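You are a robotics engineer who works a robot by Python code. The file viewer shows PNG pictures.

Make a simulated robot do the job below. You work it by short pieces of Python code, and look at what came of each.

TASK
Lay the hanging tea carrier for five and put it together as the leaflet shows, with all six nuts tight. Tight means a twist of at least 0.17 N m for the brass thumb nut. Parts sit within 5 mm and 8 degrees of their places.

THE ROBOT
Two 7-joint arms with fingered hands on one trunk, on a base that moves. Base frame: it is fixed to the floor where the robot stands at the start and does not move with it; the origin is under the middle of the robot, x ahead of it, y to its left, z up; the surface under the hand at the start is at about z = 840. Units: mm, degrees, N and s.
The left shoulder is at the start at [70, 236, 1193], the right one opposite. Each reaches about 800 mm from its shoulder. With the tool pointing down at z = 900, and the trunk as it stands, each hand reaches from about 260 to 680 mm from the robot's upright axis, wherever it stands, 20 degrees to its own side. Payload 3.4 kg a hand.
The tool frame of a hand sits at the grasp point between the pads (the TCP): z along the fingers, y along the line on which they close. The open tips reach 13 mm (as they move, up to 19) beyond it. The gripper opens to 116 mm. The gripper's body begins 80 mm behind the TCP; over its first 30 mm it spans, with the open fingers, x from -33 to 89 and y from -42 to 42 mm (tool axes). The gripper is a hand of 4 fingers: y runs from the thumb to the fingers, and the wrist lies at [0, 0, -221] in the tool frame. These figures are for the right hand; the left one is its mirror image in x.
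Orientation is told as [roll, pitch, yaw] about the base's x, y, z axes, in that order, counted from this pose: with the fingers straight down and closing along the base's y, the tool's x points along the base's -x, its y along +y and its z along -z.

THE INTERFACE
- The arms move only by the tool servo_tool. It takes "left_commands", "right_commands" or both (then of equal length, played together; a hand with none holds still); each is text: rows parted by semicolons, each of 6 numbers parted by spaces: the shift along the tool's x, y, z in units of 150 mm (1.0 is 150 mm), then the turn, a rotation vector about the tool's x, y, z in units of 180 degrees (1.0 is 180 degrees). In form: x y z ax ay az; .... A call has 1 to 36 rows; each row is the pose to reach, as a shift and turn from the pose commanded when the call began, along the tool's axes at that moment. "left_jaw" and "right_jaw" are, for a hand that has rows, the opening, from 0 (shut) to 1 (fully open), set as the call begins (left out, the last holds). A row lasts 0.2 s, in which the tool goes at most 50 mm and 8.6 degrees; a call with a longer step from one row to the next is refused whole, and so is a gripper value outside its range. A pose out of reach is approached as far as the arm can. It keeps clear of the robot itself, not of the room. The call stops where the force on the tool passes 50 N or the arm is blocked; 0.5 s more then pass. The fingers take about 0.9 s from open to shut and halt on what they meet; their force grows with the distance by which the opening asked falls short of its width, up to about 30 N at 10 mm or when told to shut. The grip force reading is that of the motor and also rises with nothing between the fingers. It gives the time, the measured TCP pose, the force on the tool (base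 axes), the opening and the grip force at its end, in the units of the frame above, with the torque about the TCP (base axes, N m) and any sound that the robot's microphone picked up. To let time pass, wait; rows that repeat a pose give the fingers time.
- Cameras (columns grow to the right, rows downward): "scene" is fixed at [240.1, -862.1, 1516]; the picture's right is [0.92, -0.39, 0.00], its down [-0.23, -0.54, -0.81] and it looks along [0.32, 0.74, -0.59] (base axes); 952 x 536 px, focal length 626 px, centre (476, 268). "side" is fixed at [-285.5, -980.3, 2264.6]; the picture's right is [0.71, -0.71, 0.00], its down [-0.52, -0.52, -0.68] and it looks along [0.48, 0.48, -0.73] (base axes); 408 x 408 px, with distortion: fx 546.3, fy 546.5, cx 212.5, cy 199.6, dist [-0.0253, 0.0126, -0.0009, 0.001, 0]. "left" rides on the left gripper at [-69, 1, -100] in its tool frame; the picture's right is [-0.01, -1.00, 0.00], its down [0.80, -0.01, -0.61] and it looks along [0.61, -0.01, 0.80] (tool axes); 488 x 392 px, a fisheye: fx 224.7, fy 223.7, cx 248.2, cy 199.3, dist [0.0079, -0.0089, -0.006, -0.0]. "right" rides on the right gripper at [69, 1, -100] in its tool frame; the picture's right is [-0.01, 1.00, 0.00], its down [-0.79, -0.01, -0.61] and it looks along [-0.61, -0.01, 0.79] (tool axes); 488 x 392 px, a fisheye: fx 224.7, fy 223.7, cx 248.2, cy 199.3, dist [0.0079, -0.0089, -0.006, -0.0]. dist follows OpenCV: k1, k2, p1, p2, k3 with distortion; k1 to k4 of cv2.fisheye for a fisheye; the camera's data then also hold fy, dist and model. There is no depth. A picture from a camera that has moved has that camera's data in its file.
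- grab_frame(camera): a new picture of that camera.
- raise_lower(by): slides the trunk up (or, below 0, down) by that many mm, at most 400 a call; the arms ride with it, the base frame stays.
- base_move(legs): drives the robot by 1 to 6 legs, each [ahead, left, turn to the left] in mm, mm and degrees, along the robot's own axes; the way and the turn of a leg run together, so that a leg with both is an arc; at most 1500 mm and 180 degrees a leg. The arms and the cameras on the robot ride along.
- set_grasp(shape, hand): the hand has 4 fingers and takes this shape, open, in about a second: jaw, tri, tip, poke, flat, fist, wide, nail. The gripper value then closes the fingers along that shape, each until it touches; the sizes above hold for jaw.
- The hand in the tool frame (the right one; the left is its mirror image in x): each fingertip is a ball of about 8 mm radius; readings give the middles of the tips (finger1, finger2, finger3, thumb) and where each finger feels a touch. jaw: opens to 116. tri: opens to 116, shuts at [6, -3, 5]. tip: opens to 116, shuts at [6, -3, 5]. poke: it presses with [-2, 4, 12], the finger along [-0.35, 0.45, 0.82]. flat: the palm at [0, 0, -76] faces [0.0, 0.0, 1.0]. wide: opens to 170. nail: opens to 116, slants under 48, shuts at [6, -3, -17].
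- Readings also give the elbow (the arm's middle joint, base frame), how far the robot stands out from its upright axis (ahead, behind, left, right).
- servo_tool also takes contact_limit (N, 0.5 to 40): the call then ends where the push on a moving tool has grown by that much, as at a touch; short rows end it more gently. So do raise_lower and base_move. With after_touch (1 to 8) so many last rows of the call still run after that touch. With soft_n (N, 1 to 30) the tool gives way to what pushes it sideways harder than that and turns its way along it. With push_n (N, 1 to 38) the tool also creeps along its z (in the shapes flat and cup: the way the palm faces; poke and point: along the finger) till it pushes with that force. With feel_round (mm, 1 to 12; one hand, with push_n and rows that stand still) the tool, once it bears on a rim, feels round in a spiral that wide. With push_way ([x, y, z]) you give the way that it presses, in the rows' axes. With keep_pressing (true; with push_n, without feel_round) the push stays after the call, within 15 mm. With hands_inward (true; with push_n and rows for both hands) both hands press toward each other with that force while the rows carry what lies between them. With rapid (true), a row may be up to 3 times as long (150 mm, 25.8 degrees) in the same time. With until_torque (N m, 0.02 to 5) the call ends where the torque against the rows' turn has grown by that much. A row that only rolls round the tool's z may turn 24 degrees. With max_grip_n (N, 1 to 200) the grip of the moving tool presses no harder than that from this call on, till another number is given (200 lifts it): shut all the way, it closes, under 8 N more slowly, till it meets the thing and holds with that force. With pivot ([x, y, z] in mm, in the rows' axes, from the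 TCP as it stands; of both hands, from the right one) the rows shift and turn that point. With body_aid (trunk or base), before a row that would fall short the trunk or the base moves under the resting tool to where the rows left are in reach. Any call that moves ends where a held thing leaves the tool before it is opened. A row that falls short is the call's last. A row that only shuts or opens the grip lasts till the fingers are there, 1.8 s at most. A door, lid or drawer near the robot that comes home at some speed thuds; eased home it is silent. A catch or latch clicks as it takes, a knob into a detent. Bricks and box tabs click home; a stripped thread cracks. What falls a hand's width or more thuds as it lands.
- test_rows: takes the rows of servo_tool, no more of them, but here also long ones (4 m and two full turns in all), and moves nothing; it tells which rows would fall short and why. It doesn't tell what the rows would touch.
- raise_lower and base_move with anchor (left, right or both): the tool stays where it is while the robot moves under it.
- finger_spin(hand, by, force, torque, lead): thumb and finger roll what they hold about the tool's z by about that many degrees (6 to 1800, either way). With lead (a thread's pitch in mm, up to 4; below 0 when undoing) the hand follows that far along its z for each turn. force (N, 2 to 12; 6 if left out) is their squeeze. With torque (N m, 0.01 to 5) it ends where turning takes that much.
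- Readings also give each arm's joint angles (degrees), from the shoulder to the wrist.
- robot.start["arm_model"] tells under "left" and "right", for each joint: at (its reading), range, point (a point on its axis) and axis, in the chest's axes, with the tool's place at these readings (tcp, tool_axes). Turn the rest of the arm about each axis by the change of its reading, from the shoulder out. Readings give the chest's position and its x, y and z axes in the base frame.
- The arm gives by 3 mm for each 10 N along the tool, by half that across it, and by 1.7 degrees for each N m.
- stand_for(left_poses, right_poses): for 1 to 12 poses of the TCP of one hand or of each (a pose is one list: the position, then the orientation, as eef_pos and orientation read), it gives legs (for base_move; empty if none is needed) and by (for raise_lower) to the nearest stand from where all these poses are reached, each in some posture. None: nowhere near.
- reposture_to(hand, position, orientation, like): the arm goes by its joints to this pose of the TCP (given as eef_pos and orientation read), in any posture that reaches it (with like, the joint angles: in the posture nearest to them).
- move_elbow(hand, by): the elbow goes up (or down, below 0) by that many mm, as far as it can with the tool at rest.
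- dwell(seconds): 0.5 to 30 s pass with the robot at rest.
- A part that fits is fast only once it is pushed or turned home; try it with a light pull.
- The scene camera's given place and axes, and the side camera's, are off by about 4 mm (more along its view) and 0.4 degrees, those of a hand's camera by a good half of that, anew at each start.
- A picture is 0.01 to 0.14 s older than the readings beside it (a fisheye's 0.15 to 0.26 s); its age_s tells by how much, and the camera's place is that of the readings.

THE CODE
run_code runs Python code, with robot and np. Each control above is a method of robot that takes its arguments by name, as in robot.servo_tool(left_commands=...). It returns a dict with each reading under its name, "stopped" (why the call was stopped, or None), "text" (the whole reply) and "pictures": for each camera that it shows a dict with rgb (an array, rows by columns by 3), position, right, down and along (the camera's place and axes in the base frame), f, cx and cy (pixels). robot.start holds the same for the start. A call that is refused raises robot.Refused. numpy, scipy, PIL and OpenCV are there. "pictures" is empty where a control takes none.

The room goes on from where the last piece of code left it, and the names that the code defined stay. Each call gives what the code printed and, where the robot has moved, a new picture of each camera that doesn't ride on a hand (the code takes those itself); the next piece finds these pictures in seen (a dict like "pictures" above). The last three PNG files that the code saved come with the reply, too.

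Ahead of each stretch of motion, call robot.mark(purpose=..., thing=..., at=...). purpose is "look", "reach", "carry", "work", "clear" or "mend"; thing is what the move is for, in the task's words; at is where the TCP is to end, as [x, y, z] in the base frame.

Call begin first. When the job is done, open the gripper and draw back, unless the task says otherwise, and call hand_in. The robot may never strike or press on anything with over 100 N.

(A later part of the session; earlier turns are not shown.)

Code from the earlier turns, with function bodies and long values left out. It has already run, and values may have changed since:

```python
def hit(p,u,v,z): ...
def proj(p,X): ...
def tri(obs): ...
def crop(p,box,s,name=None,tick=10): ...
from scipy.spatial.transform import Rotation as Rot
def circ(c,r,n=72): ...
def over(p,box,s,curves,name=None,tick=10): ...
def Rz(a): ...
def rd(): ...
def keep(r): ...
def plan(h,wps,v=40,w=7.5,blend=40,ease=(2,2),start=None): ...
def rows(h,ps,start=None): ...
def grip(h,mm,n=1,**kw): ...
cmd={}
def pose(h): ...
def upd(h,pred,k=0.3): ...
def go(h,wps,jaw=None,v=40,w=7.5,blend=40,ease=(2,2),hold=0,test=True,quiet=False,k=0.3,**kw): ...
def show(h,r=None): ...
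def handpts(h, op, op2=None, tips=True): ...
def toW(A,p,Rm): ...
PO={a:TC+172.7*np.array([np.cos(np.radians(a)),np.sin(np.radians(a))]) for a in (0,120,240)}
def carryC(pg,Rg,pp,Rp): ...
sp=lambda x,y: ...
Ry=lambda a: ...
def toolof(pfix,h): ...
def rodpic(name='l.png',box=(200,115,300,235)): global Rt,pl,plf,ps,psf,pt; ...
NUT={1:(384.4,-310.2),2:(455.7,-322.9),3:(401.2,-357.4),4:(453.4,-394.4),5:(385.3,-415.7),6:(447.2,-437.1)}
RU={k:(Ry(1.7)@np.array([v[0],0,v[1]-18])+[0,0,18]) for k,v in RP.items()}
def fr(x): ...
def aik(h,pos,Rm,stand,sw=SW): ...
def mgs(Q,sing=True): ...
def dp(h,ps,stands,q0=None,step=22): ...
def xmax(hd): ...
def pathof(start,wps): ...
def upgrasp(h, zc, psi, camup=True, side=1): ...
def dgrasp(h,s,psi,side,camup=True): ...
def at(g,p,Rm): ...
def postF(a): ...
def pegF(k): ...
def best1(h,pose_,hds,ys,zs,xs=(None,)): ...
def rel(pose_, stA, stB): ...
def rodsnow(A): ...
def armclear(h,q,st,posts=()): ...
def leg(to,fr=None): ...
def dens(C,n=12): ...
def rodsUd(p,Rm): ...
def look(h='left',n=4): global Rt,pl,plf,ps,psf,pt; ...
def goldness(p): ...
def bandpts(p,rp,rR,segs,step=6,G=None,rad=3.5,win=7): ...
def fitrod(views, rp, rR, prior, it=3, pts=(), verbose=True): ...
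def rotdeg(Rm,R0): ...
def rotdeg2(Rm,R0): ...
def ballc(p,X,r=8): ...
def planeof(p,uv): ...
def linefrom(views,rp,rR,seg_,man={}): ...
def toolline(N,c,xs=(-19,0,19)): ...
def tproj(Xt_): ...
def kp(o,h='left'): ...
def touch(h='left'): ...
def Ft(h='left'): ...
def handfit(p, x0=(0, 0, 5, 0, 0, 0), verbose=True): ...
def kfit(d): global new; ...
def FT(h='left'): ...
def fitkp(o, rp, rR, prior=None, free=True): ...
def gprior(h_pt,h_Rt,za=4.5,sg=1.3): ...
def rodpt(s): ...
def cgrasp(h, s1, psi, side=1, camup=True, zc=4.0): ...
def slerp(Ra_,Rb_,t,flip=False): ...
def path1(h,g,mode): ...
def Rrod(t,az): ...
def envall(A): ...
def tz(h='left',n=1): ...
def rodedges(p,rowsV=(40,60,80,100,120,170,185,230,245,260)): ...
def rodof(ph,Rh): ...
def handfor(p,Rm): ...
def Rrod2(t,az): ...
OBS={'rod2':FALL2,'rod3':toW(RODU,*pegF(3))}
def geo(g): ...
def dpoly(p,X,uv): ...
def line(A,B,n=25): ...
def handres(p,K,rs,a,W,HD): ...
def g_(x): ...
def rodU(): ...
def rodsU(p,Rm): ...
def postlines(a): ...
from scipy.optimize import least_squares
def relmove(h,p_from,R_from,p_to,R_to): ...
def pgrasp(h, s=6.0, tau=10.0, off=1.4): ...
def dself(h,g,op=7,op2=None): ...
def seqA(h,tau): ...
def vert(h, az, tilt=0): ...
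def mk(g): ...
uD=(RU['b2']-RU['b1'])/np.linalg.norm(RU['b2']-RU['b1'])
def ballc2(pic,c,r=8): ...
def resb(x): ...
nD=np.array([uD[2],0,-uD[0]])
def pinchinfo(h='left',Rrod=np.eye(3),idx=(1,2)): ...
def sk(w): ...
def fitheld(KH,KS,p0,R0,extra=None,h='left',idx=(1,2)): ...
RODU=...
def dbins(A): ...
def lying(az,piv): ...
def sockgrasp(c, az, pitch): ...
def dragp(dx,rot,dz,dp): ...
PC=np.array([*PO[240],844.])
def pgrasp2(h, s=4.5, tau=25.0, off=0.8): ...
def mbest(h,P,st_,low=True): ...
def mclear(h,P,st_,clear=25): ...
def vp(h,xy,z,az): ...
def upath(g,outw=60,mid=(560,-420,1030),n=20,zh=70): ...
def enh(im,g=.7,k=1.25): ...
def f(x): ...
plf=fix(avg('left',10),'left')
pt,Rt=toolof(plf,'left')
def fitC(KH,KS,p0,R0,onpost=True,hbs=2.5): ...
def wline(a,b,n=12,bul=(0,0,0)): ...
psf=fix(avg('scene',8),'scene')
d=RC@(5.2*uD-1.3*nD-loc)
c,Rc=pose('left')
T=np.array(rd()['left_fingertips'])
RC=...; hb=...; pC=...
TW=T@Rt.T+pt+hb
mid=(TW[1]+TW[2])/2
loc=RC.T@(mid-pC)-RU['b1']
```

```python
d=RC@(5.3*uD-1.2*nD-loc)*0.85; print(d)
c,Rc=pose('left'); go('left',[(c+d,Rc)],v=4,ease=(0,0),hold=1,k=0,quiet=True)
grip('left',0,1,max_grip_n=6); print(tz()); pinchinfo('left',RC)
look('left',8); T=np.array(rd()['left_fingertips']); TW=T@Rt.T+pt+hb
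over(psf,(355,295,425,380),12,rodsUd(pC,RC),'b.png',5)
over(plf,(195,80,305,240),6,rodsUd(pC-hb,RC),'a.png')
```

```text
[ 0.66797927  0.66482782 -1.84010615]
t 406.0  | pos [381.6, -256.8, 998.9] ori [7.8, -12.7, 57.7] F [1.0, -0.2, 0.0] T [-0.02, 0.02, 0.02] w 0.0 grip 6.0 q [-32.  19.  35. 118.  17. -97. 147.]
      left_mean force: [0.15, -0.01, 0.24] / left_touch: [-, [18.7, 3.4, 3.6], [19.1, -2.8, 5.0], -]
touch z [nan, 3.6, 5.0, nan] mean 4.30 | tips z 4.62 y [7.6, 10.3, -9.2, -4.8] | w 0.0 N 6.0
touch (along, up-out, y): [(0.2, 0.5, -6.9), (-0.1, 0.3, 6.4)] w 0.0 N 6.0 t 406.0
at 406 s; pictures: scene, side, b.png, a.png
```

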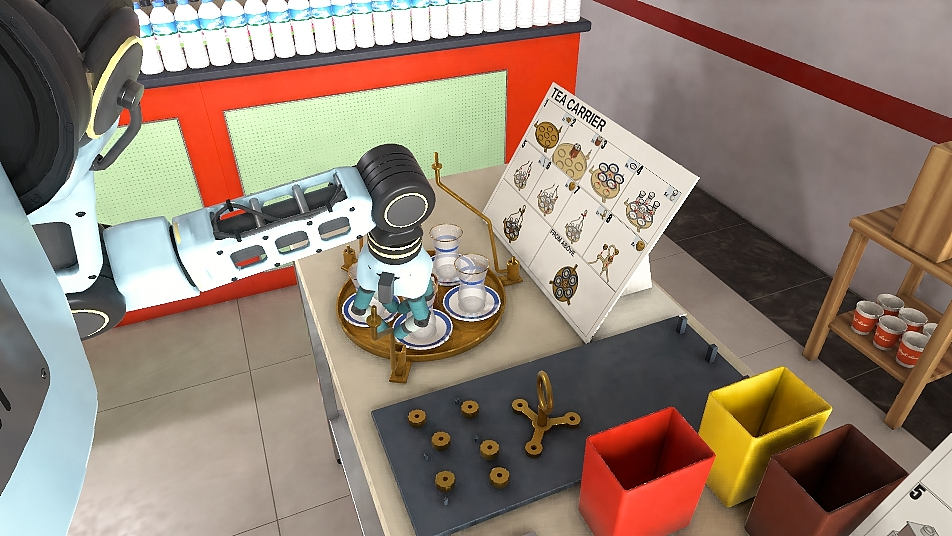

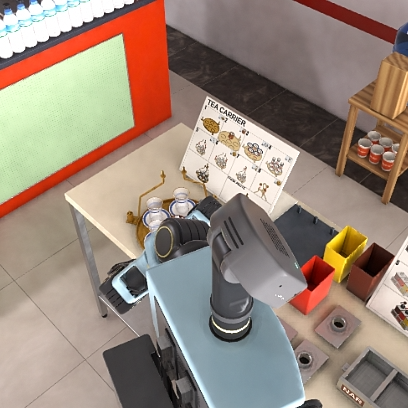

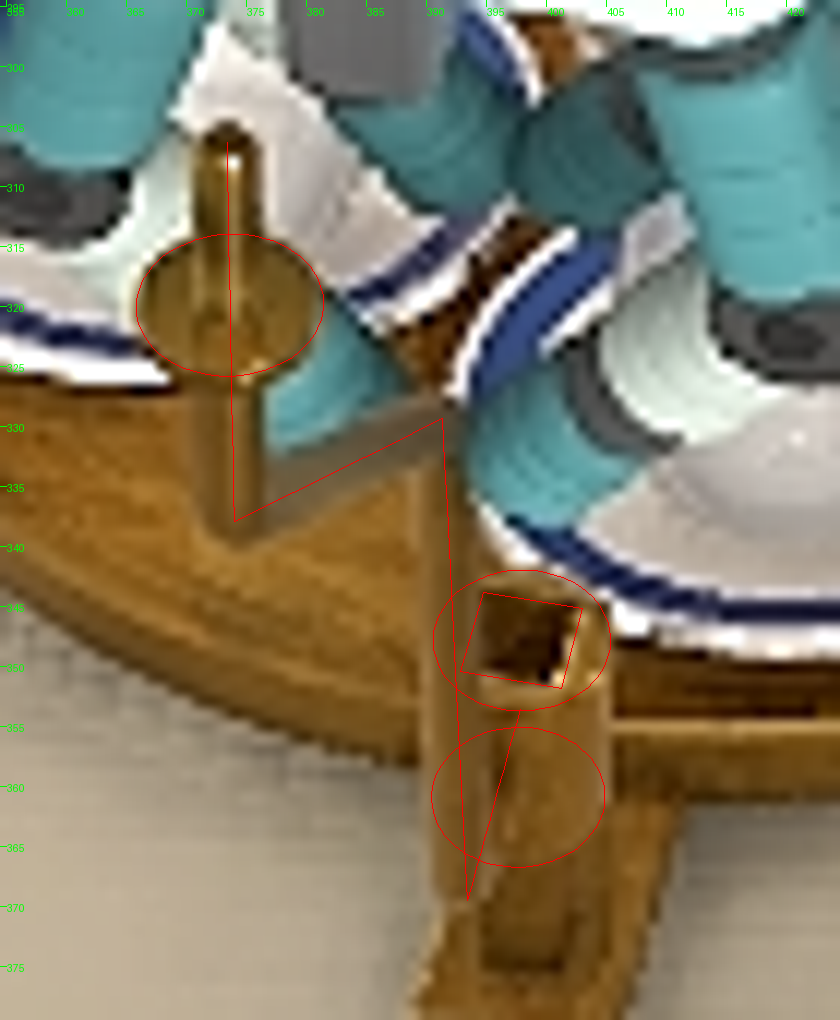

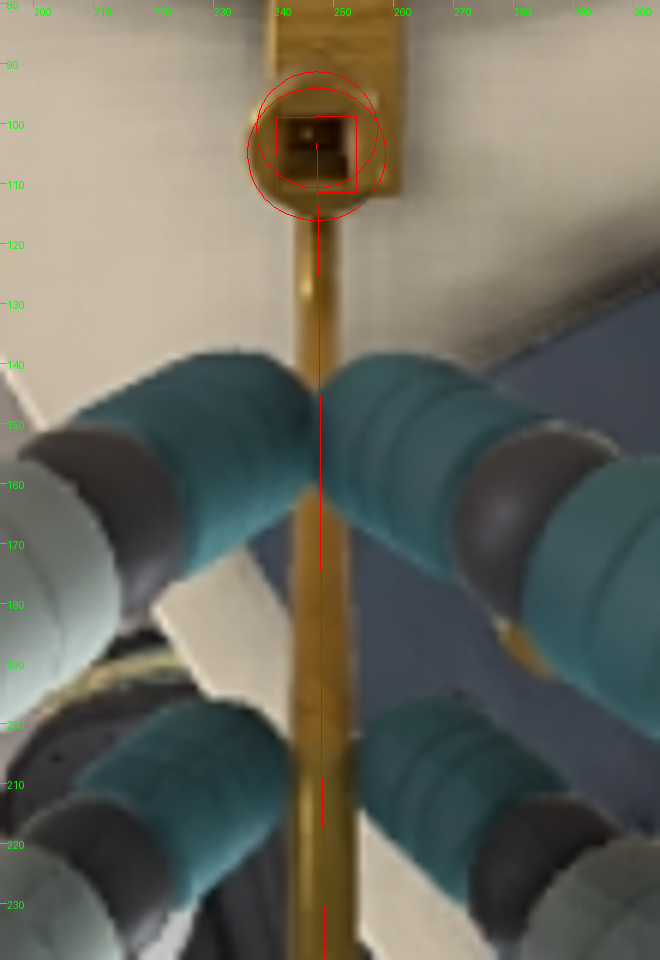

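```python
c,Rc=pose('left'); hp=Rc.T@(pC-hb-(pt-c)-c); hR=Rc.T@RC; pC0=c+Rc@hp; print(pC0)
robot.mark(purpose='carry',thing='second rod: turn it to point inward and seat it on its post',at=[376.,-232.,981.])
rp=[(pC0,RC)]*2+[(pC0+[0,0,z],slerp(RC,Rz(60),t)) for t,z in ((.15,.3),(.4,.8),(.68,1.5),(.9,2.5),(1,5),(1,11),(1,19),(1,26),(1,30),(1,30),(1,30))]
ps_=[handfor(*a) for a in rp]
r=keep(robot.servo_tool(left_commands=rows('left',ps_),left_jaw=0,max_grip_n=10)); upd('left',None if r['stopped'] else ps_[-1],0); show('left'); pinchinfo('left',Rz(60))
look('left',8); p,Rm=rodof(pt+hb,Rt); print(p,rotdeg(Rm,Rz(60)))
over(psf,(325,225,425,385),7,rodsUd(p,Rm),'b.png',10)
over(plf,(195,80,305,240),6,rodsUd(p-hb,Rm),'a.png')
```

```text
[ 389.41025607 -206.8227915   869.26937823]
t 408.8  | pos [374.0, -231.6, 1035.1] ori [0.4, -5.3, 58.9] F [0.5, -0.1, -1.1] T [0.02, 0.02, 0.0] w 0.0 grip 10.0 q [ -33.   20.   49.  118.   34. -100.  138.]
      left_mean force: [0.07, 0.1, -1.35] / left_touch: [-, [19.1, 3.9, 4.5], [18.8, -3.4, 5.3], -]
touch (along, up-out, y): [(0.1, 0.3, -4.8), (-0.5, 0.4, 5.8)] w 0.0 N 10.0 t 408.8
[ 391.11706373 -204.11867992  899.17067165] [-0.07 -0.41 -0.06]
at 409 s; pictures: scene, side, b.png, a.png
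```

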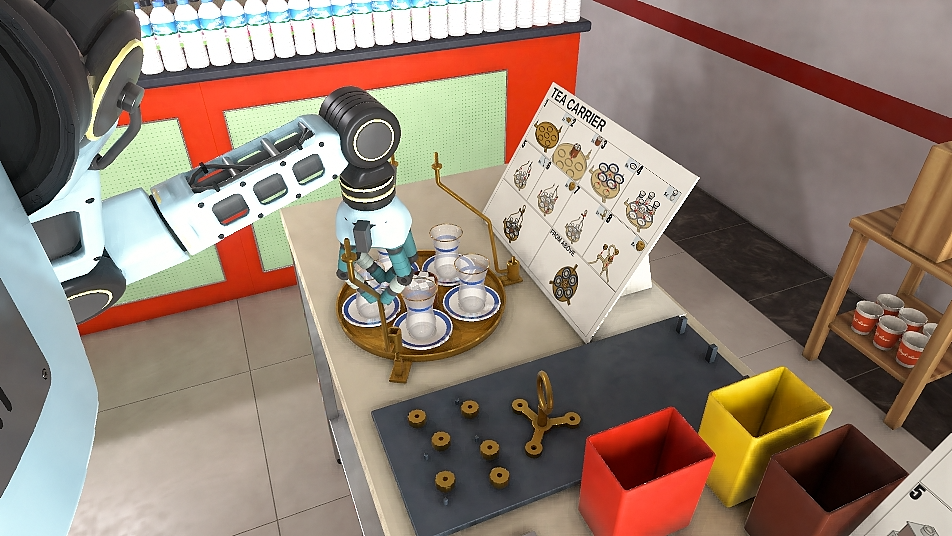

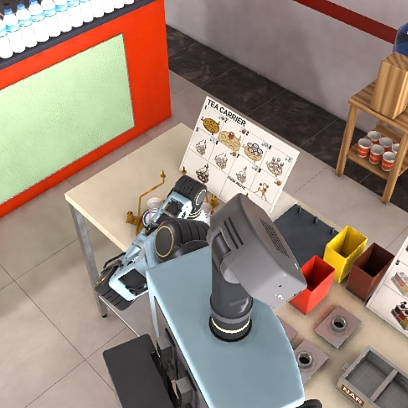

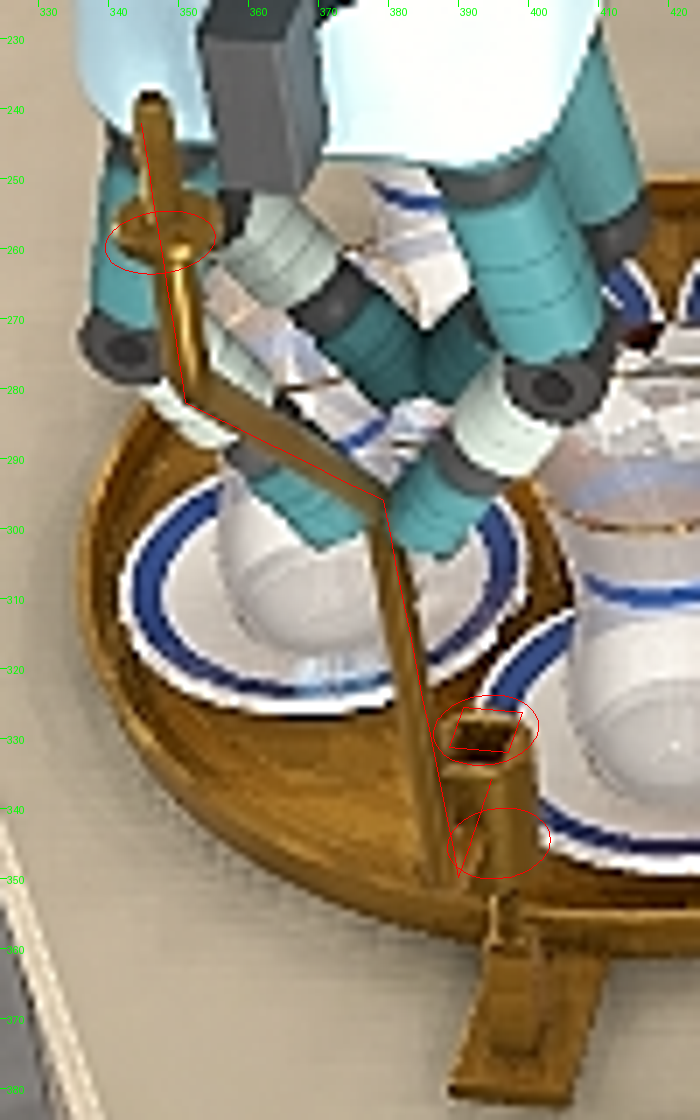

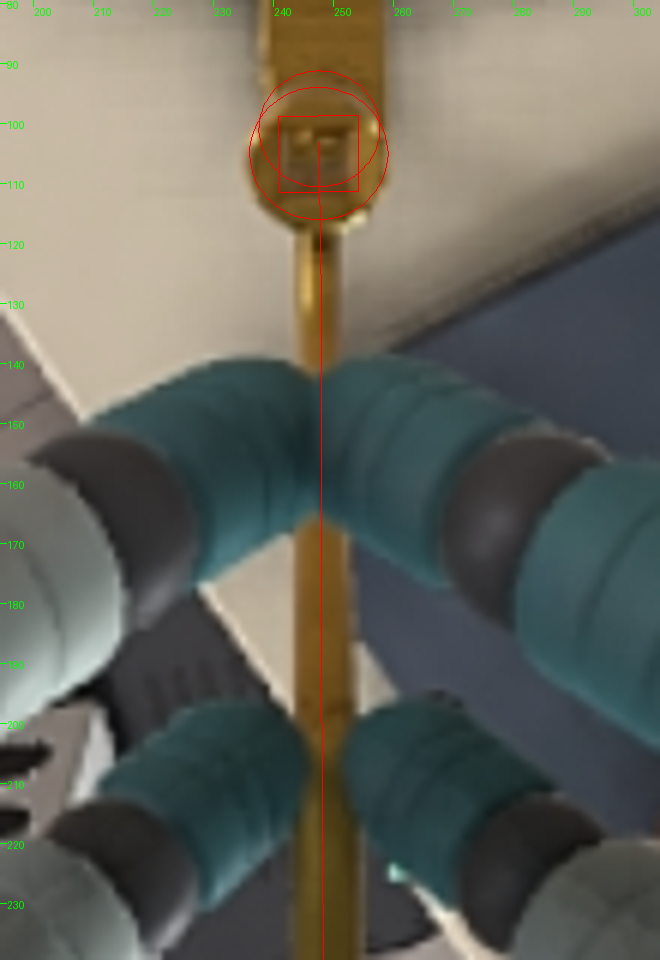

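```python
c,Rc=pose('left'); pv=c+Rc@hp+Rz(60)@[-1.8,0.6,0]; tgt=np.array([0.6,-0.6,0])
wps=[(pv+tgt*abs(a)/180+[0,0,-3*np.clip((abs(a)-140)/40,0,1)]+Rz(a)@(c-pv),Rz(a)@Rc,0) for a in np.arange(-6,-181,-6)]
pl_=plan('left',wps,w=7.8,ease=(3,4)); print(len(pl_))
go('left',wps,w=7.8,ease=(3,4),hold=3,k=0); pinchinfo('left',Rz(240)); print(rd()['left_elbow'])
look('left',10); p,Rm=rodof(pt+hb,Rt); print(p,rotdeg(Rm,Rz(240)))
over(psf,(360,130,440,390),4.2,rodsUd(p,Rm),'b.png',10)
enh(crop(psf,(378,316,418,386),15,None,5)).save('c.png')
over(plf,(225,80,275,140),16,rodsUd(p-hb,Rm)+[l-hb for l in postlines(240)],'a.png',5)
```

```text
27
t 415.6  | pos [400.2, -184.1, 1033.0] ori [0.3, -5.4, -121.1] F [0.4, 0.5, -1.3] T [-0.01, 0.01, 0.0] w 0.0 grip 10.4 q [-49.  48.  48.  95.  68. -87. -38.]
      left_mean force: [-0.01, 0.19, -1.34] / left_touch: [-, [17.9, 4.1, 5.4], [18.9, -3.3, 4.9], -]
touch (along, up-out, y): [(-1.4, 0.7, -4.6), (-0.2, 0.5, 5.9)] w 0.0 N 10.4 t 415.6
[112.7, -224.7, 1299.8]
[ 387.11215025 -209.77447024  897.77672688] [-0.16 -0.4   0.03]
at 416 s; pictures: scene, side, b.png, c.png, a.png
```

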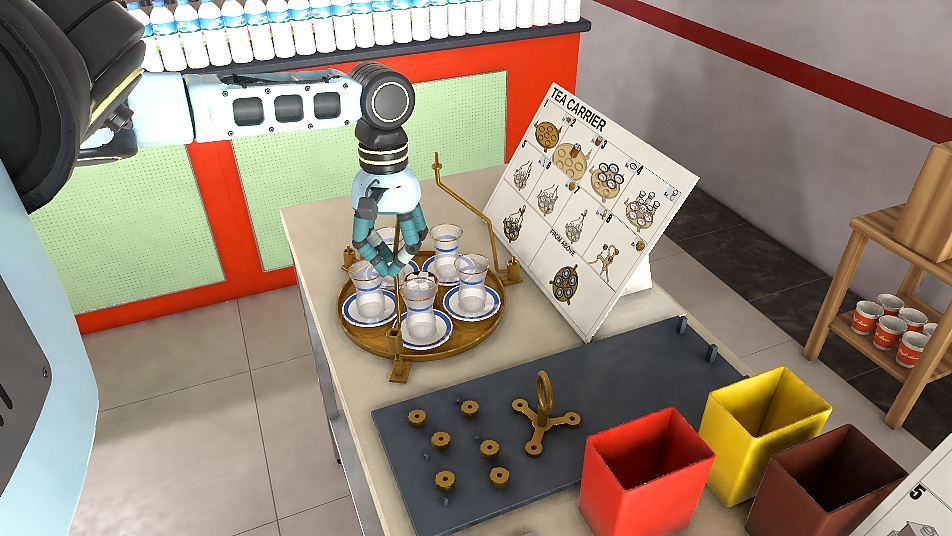

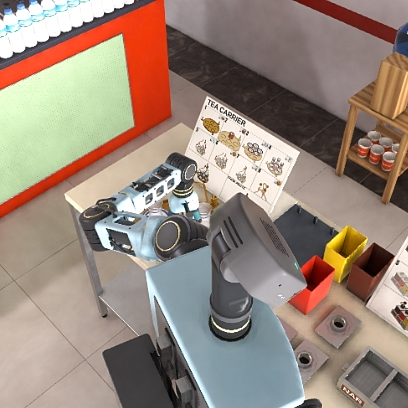

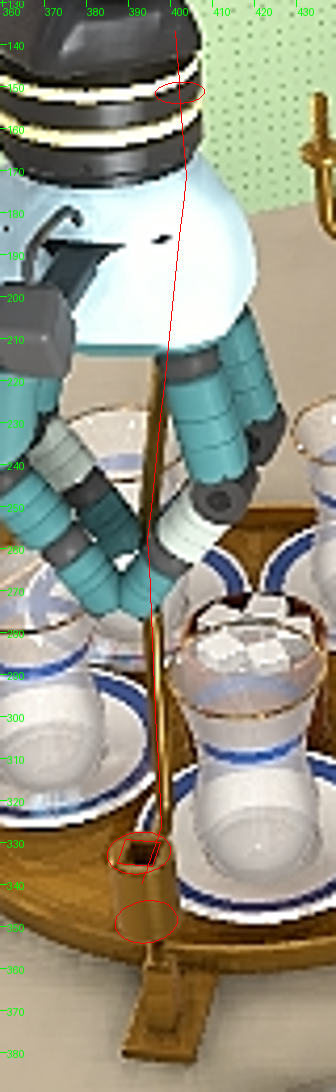

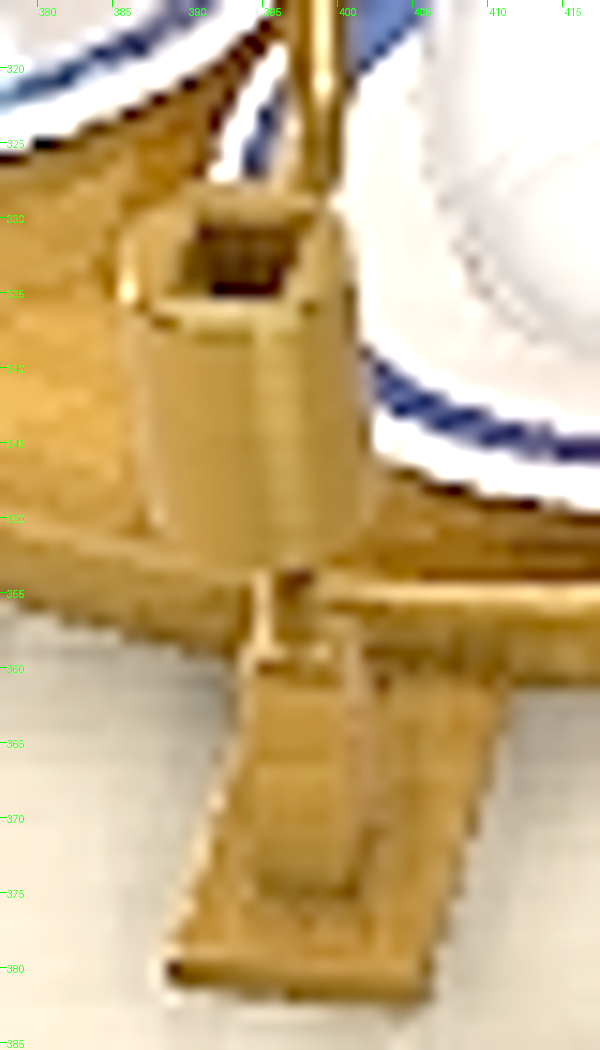

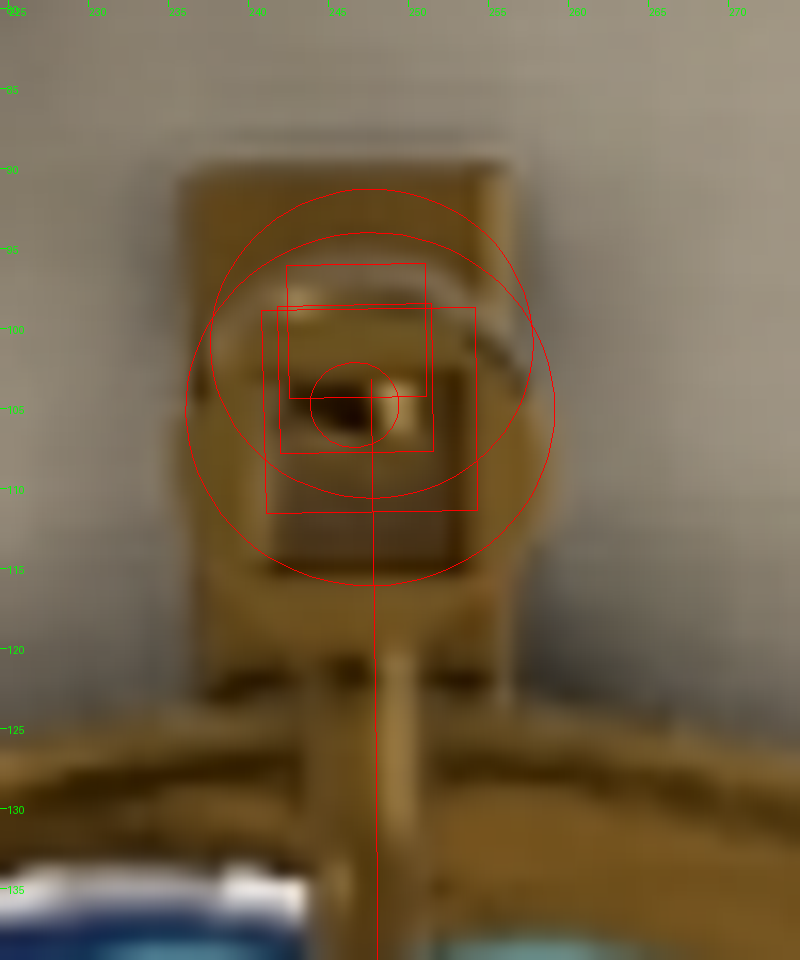

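```python
lugE=hit(psf,397.4,379.8,844.5); print('lug end',lugE,np.linalg.norm(lugE[:2]-PO[240]))
p0,R0=rodof(pt,Rt)
def f(x):
    p=p0+x[:3]; Rm=R0@Rot.from_rotvec(np.radians(x[3:6])).as_matrix(); b=x[6:9]; po=np.array([*PO[240],0])+x[9:12]; r=[]
    H_=lambda X:proj(plf,(X-b)[None])[0]; S_=lambda X:proj(psf,X[None])[0]; le=po+[0,0,844]+Rz(240)@[17+x[12],0,0]
    r+=list((H_(p+Rm@RU['sock'])-[247.3,109.2])/.4)+list((H_(po+[0,0,888])-[246.8,103.8])/[.5,1])+list((H_(le)-[246.2,89.6])/.5)
    r+=list((S_(p+Rm@RU['sock'])-[393.3,332.8])/.4)+list((S_(p)-[395,348.7])/.6)+list((S_(le)-[397.4,379.8])/.5)
    r+=list((S_(po+[0,0,873])-[397.3,358.3])/.5)+list((S_(po+[0,0,844])-[398.4,372.8])/.5)+list((S_(po+[0,0,888])-[396.4,351.3])/.5)
    T=np.array(rd()['left_fingertips']); loc=Rm.T@((T[1]+T[2])/2@Rt.T+pt+b-p)-RU['b1']; r+=[(loc@uD-5)/1.5,(loc@nD+1)/1,loc[1]/1]
    r+=list(b/2.5)+list(x[9:12]/[1.5,1.5,1])+[x[12]/3,x[5]/2]
    return np.array(r)
s=least_squares(f,np.zeros(13)); x=s.x; print(x.round(1),'\n',s.fun.round(1))
pp=p0+x[:3]; RR=R0@Rot.from_rotvec(np.radians(x[3:6])).as_matrix(); po=np.array([*PO[240],0])+x[9:12]
C_=np.linalg.inv(s.jac.T@s.jac); J=np.zeros((3,13)); J[:,:3]=-np.eye(3); J[:,9:12]=np.eye(3)
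print('post-socket',(po+[0,0,844]-pp).round(1),'sd',np.sqrt(np.diag(J@C_@J.T)).round(1),'rot',rotdeg(RR,Rz(240)))
```

```text
lug end [ 384.6612227  -218.28011941  844.5       ] 13.963866809961745
[ 4.   5.6 -5.   0.1  3.2  0.7  0.8  0.6 -1.5 -0.1  0.2  0.4 -3. ] 
 [ 0.5 -0.3 -0.9  1.   0.4 -0.   0.2  0.1  0.6 -0.7 -1.5 -0.1 -0.1  0.8
  0.8  0.2  0.  -0.3  0.1  0.3 -0.2  0.3  0.2 -0.6 -0.1  0.1  0.4 -1.
  0.4]
post-socket [  0.7  -1.4 -48.8] sd [0.7 1.1 1.1] rot [-0.04  2.78  0.75]
at 416 s; pictures: none, as the robot has not moved
```

```python
c,Rc=pose('left'); z0=894.0; e_in=np.array([.5,.866,0]); d0=np.array([1.1,-1.4,0])
seq=[(.6,0,893.3),(1,0,891.5),(1,0,888.5),(1,0,884),(1,0,879.5),(1,0,877),(1,0,875.5),(1,0,874),(1,0,872.5),(1,.2,871),(1,.8,868),(1,1.8,863),(1,2.7,858),(1,3.3,853),(1,3.6,849),(1,3.6,846.5),(1,3.6,845.2),(1,3.6,844),(1,3.6,842.8),(1,3.6,841.6),(1,3.6,840.6)]
ps_=[(c+d0*a+e_in*b+[0,0,z-z0],Rc) for a,b,z in seq]
r=keep(robot.servo_tool(left_commands=rows('left',ps_),contact_limit=3))
upd('left',None if r['stopped'] else ps_[-1],0); show('left'); pinchinfo('left',Rz(240))
look('left',8)
over(psf,(370,330,425,390),14,rodsUd(PC,Rz(240)),'b.png',5)
crop(plf,(200,70,300,300),4.5,'a.png')
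```

```text
t 420.6 STOP:stopped in row 21 (left hand): the force on the tool changed by as much as was asked; the commanded pose now lies on the row's line, as far along as the tool got | pos [403.4, -182.4, 981.2] ori [0.1, -5.4, -121.2] F [-0.1, 0.6, 1.0] T [0.03, -0.03, 0.02] w 0.0 grip 9.9 q [-44.  48.  38.  87.  66. -80. -40.]
      left_touch: [-, [18.8, 3.7, 5.3], [18.7, -2.6, 5.0], -]
touch (along, up-out, y): [(-0.7, 0.1, -5.0), (-0.4, 0.6, 6.6)] w 0.0 N 9.9 t 420.6
at 421 s; pictures: scene, side, b.png, a.png
```

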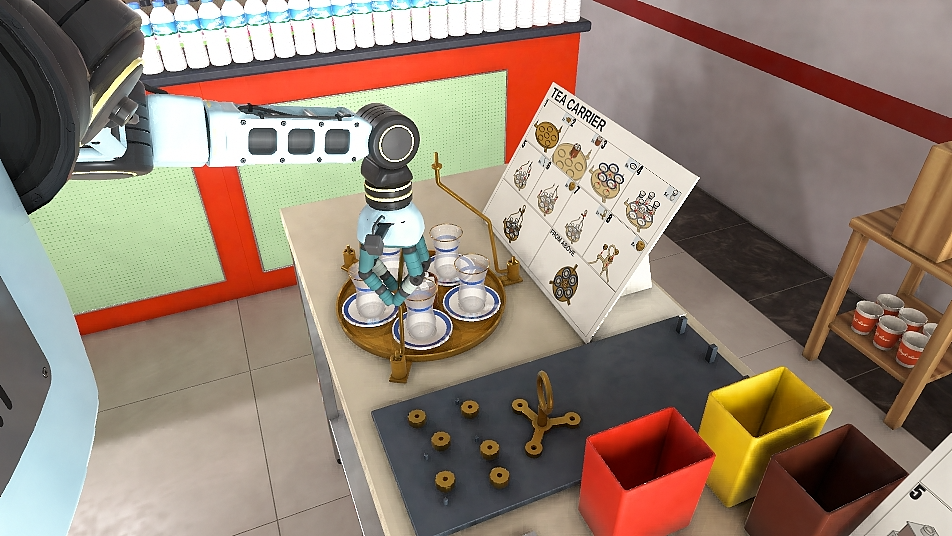

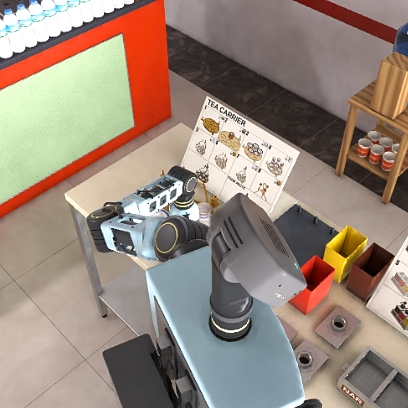

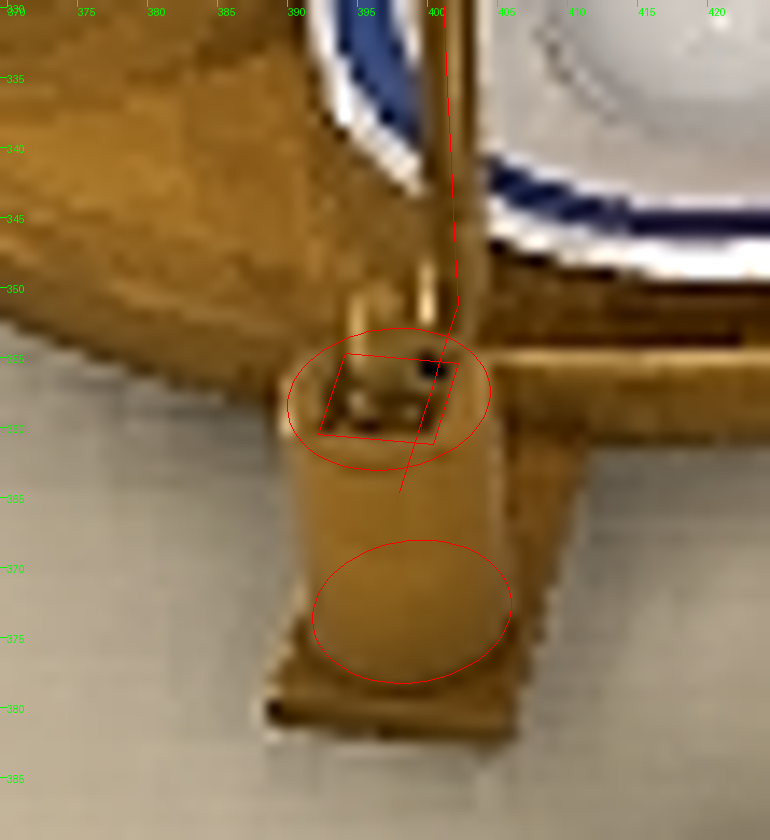

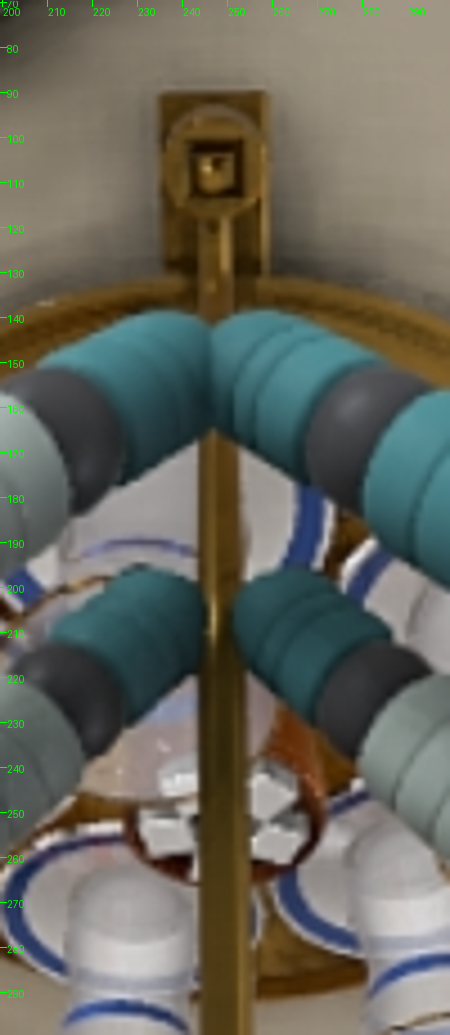

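```python
OBS['rod2']=toW(RODU,PC,Rz(240))
c,Rc=pose('left'); e_out=-e_in
robot.mark(purpose='clear',thing='second rod',at=[float(v) for v in c+e_out*12+[0,0,28]])
grip('left',17,1)
robot.mark(purpose='reach',thing='first thumb nut',at=[384.,-310.,862.])
wps=[(c+e_out*14+[0,0,22],Rc,12),(c+e_out*60+[8,-10,15],vert('left',-120),25),(np.array([384,-305,945.]),vert('left',-120))]
pl_=plan('left',wps,v=35); print([round(envall(toW(handpts('left',17),*b))['rod2']) for b in pl_])
go('left',wps,v=35,k=0)
r=keep(robot.set_grasp(shape='tip',hand='left')); show('left'); print(rd()['left_fingertips']); print(r['text'][-600:])
look('left',4); crop(plf,(0,0,488,392),2.2,'a.png',20); crop(psf,(320,240,520,500),4,'b.png')
```

```text
t 421.6  | pos [403.2, -182.7, 981.1] ori [0.1, -5.4, -121.2] F [0.2, -0.7, 0.0] T [-0.02, -0.01, -0.02] w 17.7 grip 0.0 q [-44.  48.  38.  87.  66. -80. -40.]
      left_mean force: [0.31, -0.01, 0.4]
[9, 24, 44, 65, 83, 85, 85]
t 424.4  | pos [383.8, -304.8, 943.2] ori [0.5, 0.3, -120.1] F [-0.4, 1.0, 0.6] T [0.02, 0.03, -0.04] w 17.4 grip 0.0 q [-44.  40.  23. 109.  46. -75. -15.]
t 425.3  | pos [383.9, -304.7, 943.3] ori [0.5, 0.3, -120.1] F [-1.1, -0.7, 0.7] T [0.01, 0.0, 0.0] w 115.2 grip 0.0 q [-44.  40.  23. 109.  46. -75. -15.]
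[[-19.2, 64.0, 5.1], [18.4, 63.3, 4.8], [19.0, -63.8, 5.3], [-19.3, -65.5, 5.0]]
rce: [0.0, -0.9, 0.3]
right_wrist_torque: [-0.01, -0.02, 0.02]
right_grip_width: 0.0
right_finger_force: 0.2
right_shape: flat
right_fingertips: [[19.2, 31.2, 15.2], [-19.1, 10.2, 13.0], [-19.5, -10.1, 13.5], [19.4, 21.5, 2.3]]
right_joint angles: [-5.5, 133.0, 25.9, 111.3, -44.2, 88.1, 123.0]
right_elbow: [-25.9, -1105.9, 1617.6]
trunk travel left (down, up): [-931.0, 9.0]
robot x, y, heading: [5.2, -668.9, -19.1]
stands out: [431.0, 263.0, 512.0, 505.0]
chest position: [6.6, -666.1, 1424.5]
chest axes: [[0.9443, -0.3289, -0.001], [0.3289, 0.9443, -0.0004], [0.0011, 0.0, 1.0]]
stops so far: 1
at 425 s; pictures: scene, side, a.png, b.png
```

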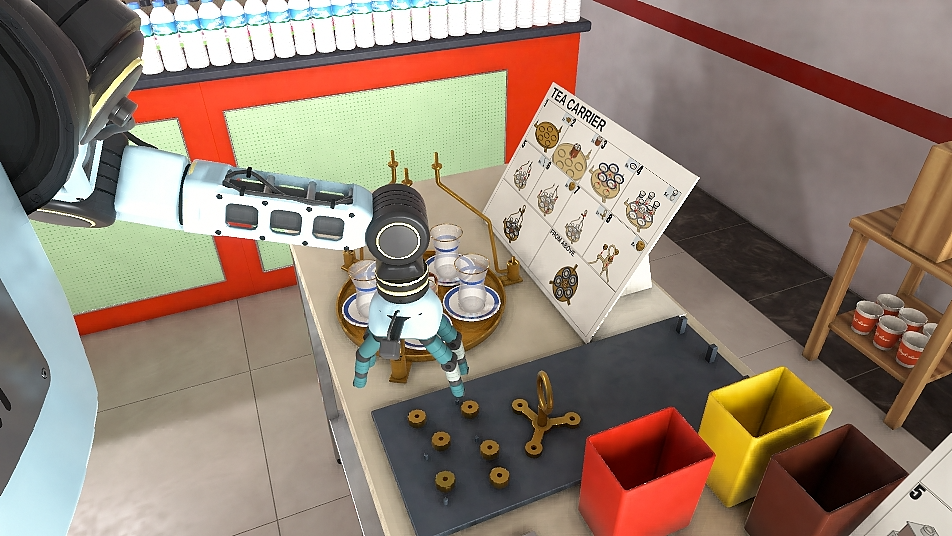

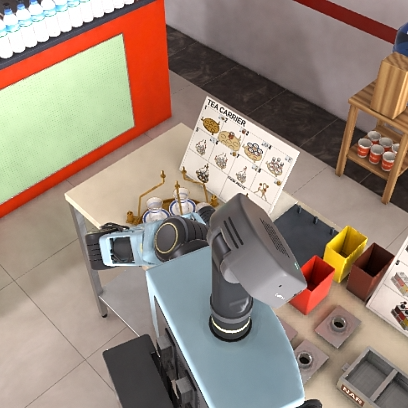

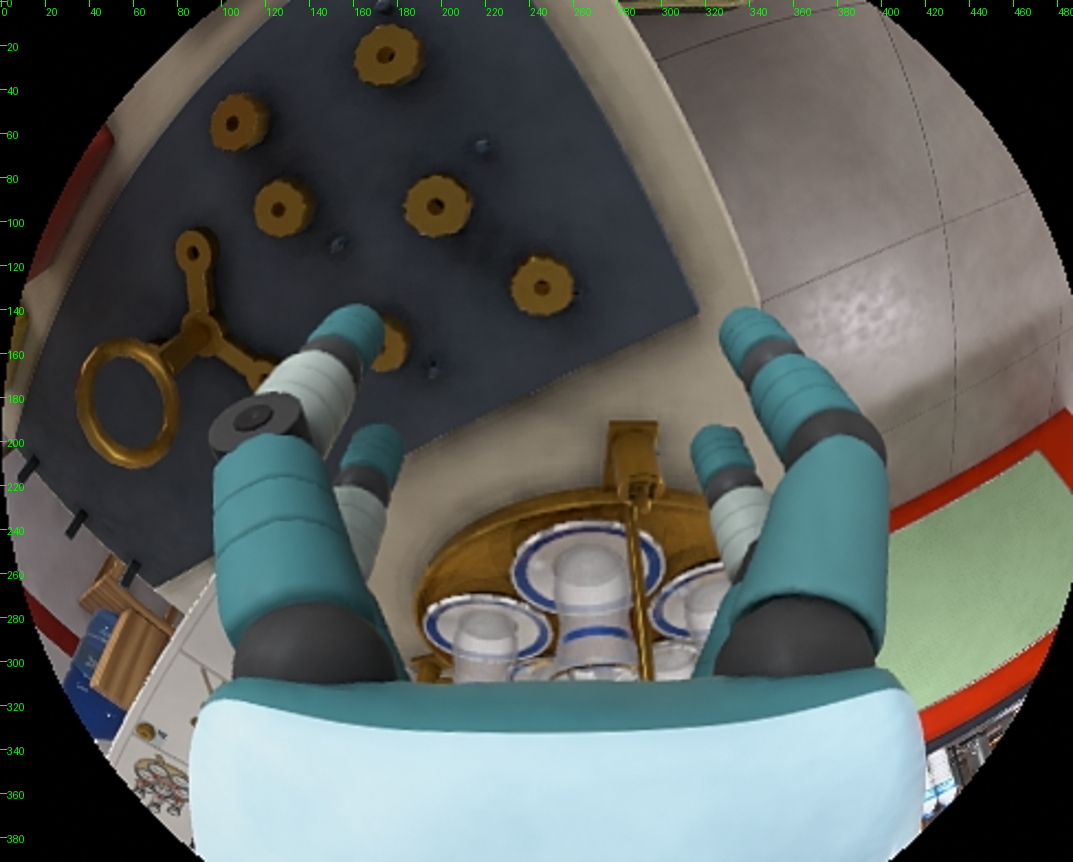

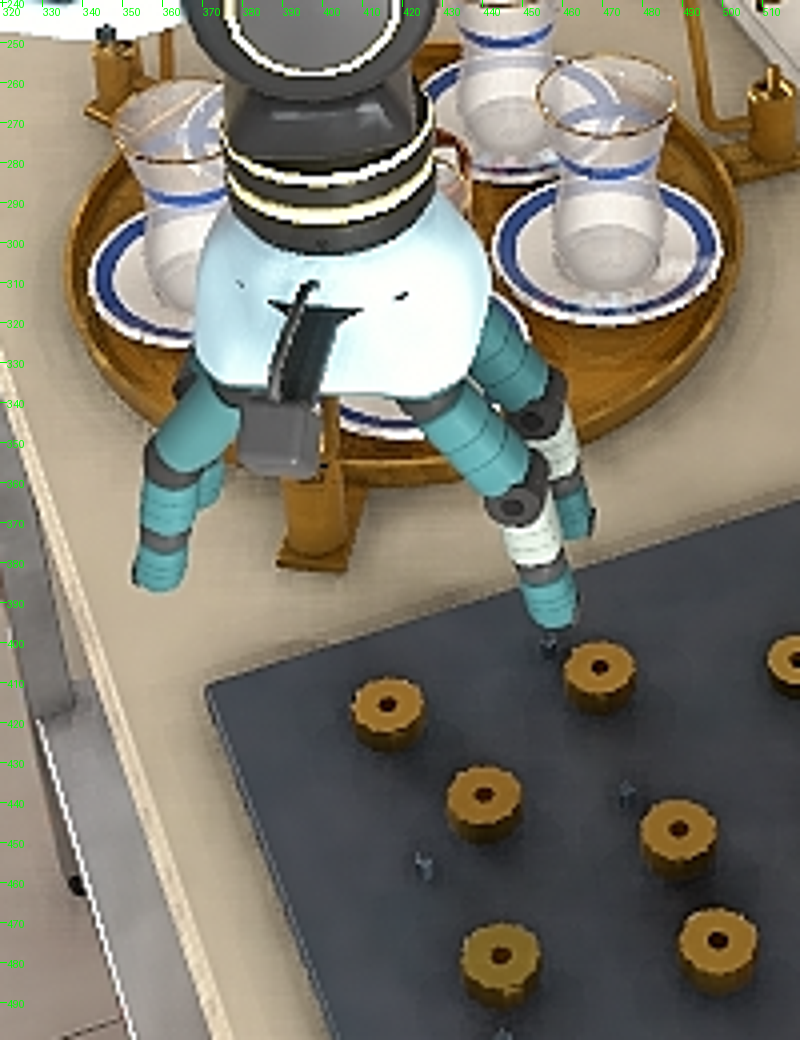

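```python
PINS=[hit(plf,u,v,853)[:2] for u,v in ((218,66),(152,111),(196,168),(174,3),(262,133))]; print(np.round(PINS))
for k,(u,v) in {1:(246,130.3),3:(197.7,93),4:(126.3,95),5:(175,24.5),6:(105,55.8)}.items(): print(k,hit(plf,u,v,864).round(1),NUT[k])
c,Rc=pose('left'); go('left',[(np.array([387,-305,900.]),vert('left',-120))],jaw=40,v=12,ease=(1,2),hold=4,k=0)
print(rd()['left_fingertips'])
look('left',8); T=np.array(rd()['left_fingertips']); TW=T@Rt.T+pt
over(plf,(100,60,400,320),3.6,[ballc2(plf,t) for t in TW]+[circ((*NUT[1],864),12)],'a.png',20); over(psf,(340,330,490,470),7,[ballc2(psf,t) for t in TW]+[circ((*NUT[1],864),12)],'b.png')
```

```text
[[ 377. -368.]
 [ 447. -368.]
 [ 448. -298.]
 [ 376. -436.]
 [ 375. -297.]]
1 [ 383.8 -310.   864. ] (384.4, -310.2)
3 [ 400.2 -357.6  864. ] (401.2, -357.4)
4 [ 452.3 -394.2  864. ] (453.4, -394.4)
5 [ 383.9 -415.6  864. ] (385.3, -415.7)
6 [ 446.7 -436.7  864. ] (447.2, -437.1)
t 427.3  | pos [387.3, -305.0, 897.1] ori [0.5, 0.3, -120.1] F [0.5, -0.4, -0.1] T [0.0, 0.03, 0.0] w 40.5 grip 0.0 q [-38.  39.  16. 100.  44. -69. -17.]
      left_mean force: [0.04, 0.16, -0.27]
[[-18.9, 27.9, 5.7], [19.2, 28.6, 4.2], [18.8, -27.9, 3.6], [-19.2, -28.0, 4.5]]
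at 427 s; pictures: scene, side, a.png, b.png
```

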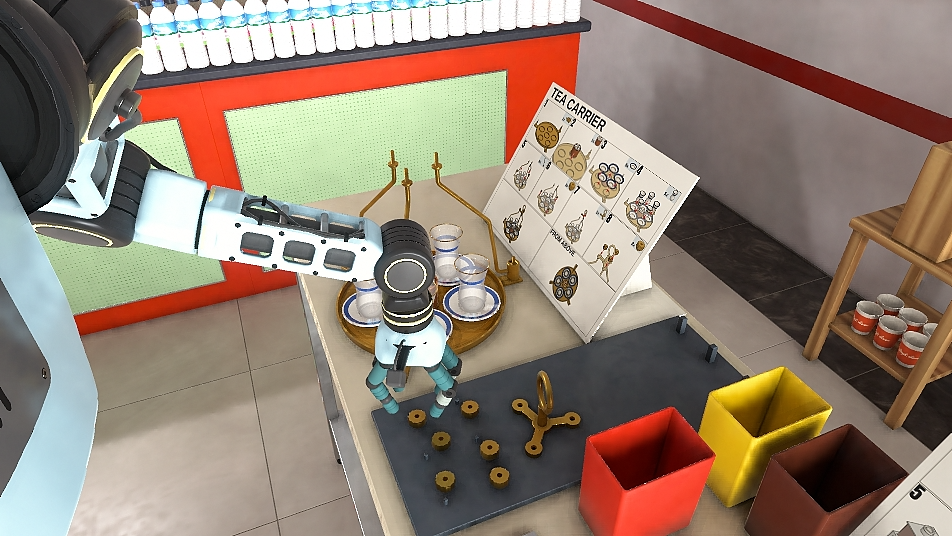

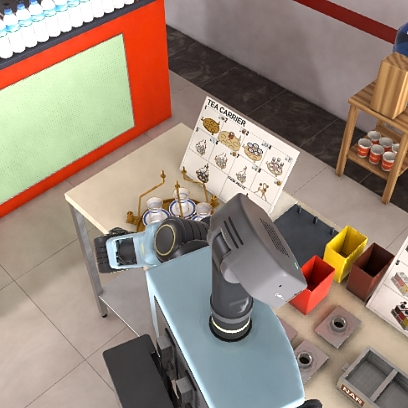

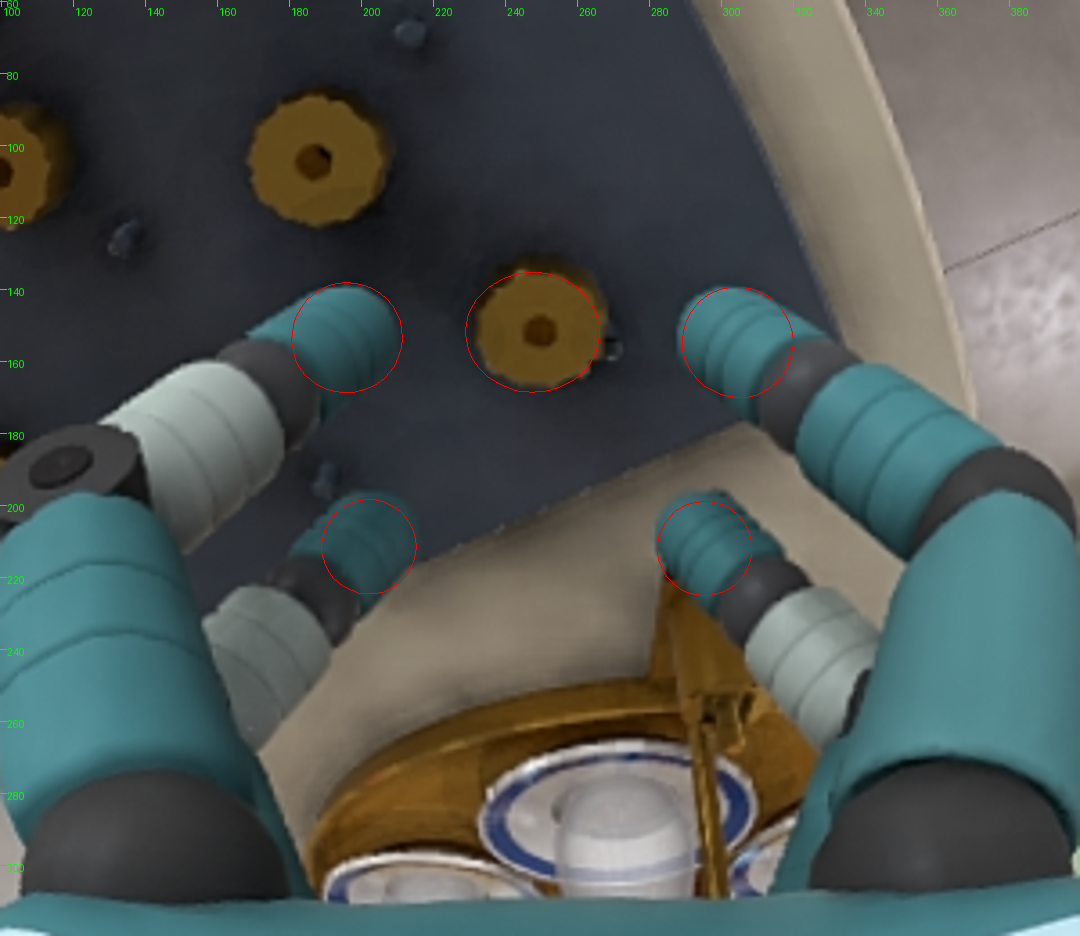

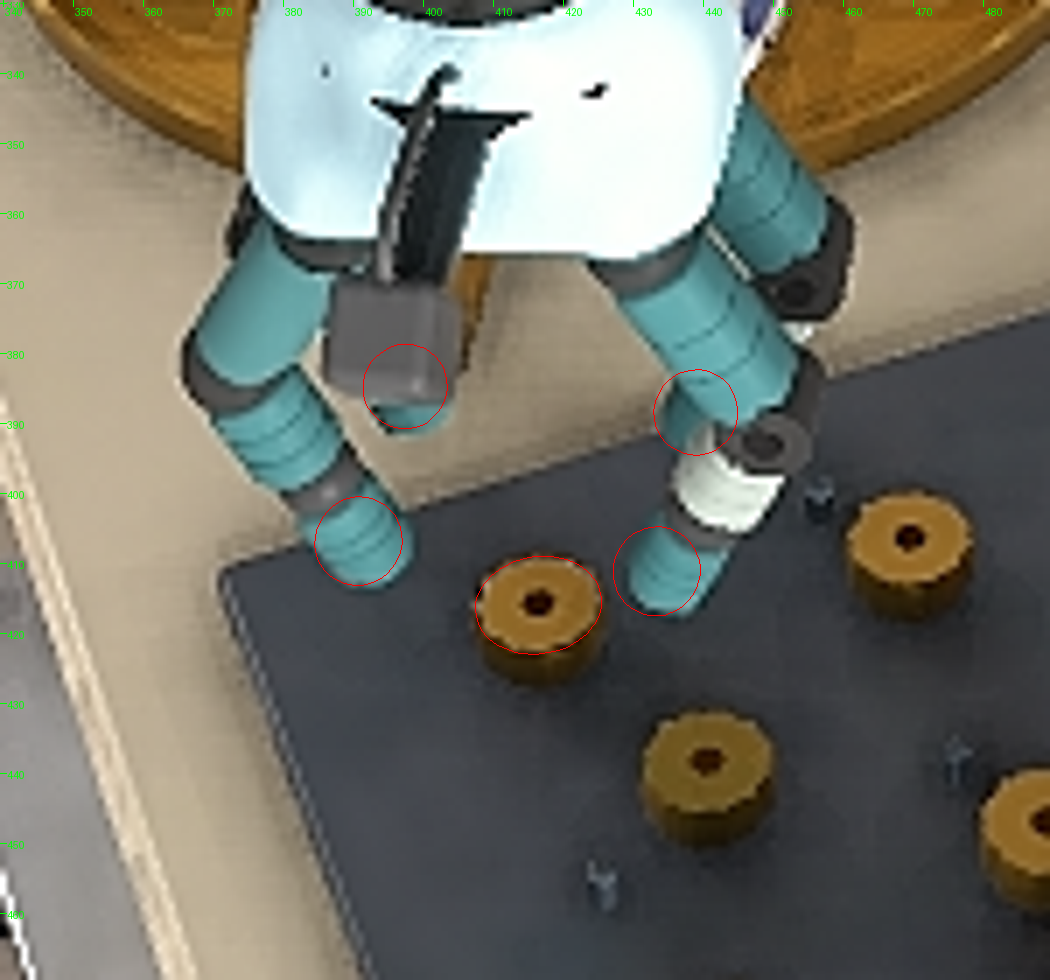

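```python
n1,e=tri([(plf,249.6,151.2),(psf,414.8,415.4)]); print(n1,e)
Rn=vert('left',-90); tgt=np.array([n1[0],n1[1],866.5])-Rn@[-19.2,0,0]
c,Rc=pose('left'); off=c-pt; print(off)
go('left',[(tgt+[0,0,22],Rn,10),(tgt+[0,0,1],Rn)],jaw=34,v=10,ease=(1,3),hold=3,k=0)
look('left',8); T=np.array(rd()['left_fingertips']); TW=T@Rt.T+pt; print(T,pt)
over(plf,(180,100,320,240),7,[ballc2(plf,t) for t in TW]+[circ(n1,11.5)],'a.png',10); over(psf,(380,370,460,450),12,[ballc2(psf,t) for t in TW]+[circ(n1,11.5)],'b.png')
```

```text
[ 381.79859713 -311.9678587   868.06802722] [0.0, 0.0]
[ 0.9227286  -0.38453843  2.22077836]
t 429.6  | pos [383.0, -291.3, 867.0] ori [0.2, 0.0, -90.1] F [0.3, 0.9, 0.7] T [-0.01, 0.0, -0.01] w 33.1 grip 0.0 q [-32.  31.  18.  92.  38. -69.   3.]
      left_mean force: [0.12, -0.15, -0.26]
[[-18.9  24.8   5.1]
 [ 19.7  25.3   5.6]
 [ 19.  -24.6   5.6]
 [-19.2 -25.    5.1]] [ 382.14816642 -292.9525231   867.02275758]
at 430 s; pictures: scene, side, a.png, b.png
```

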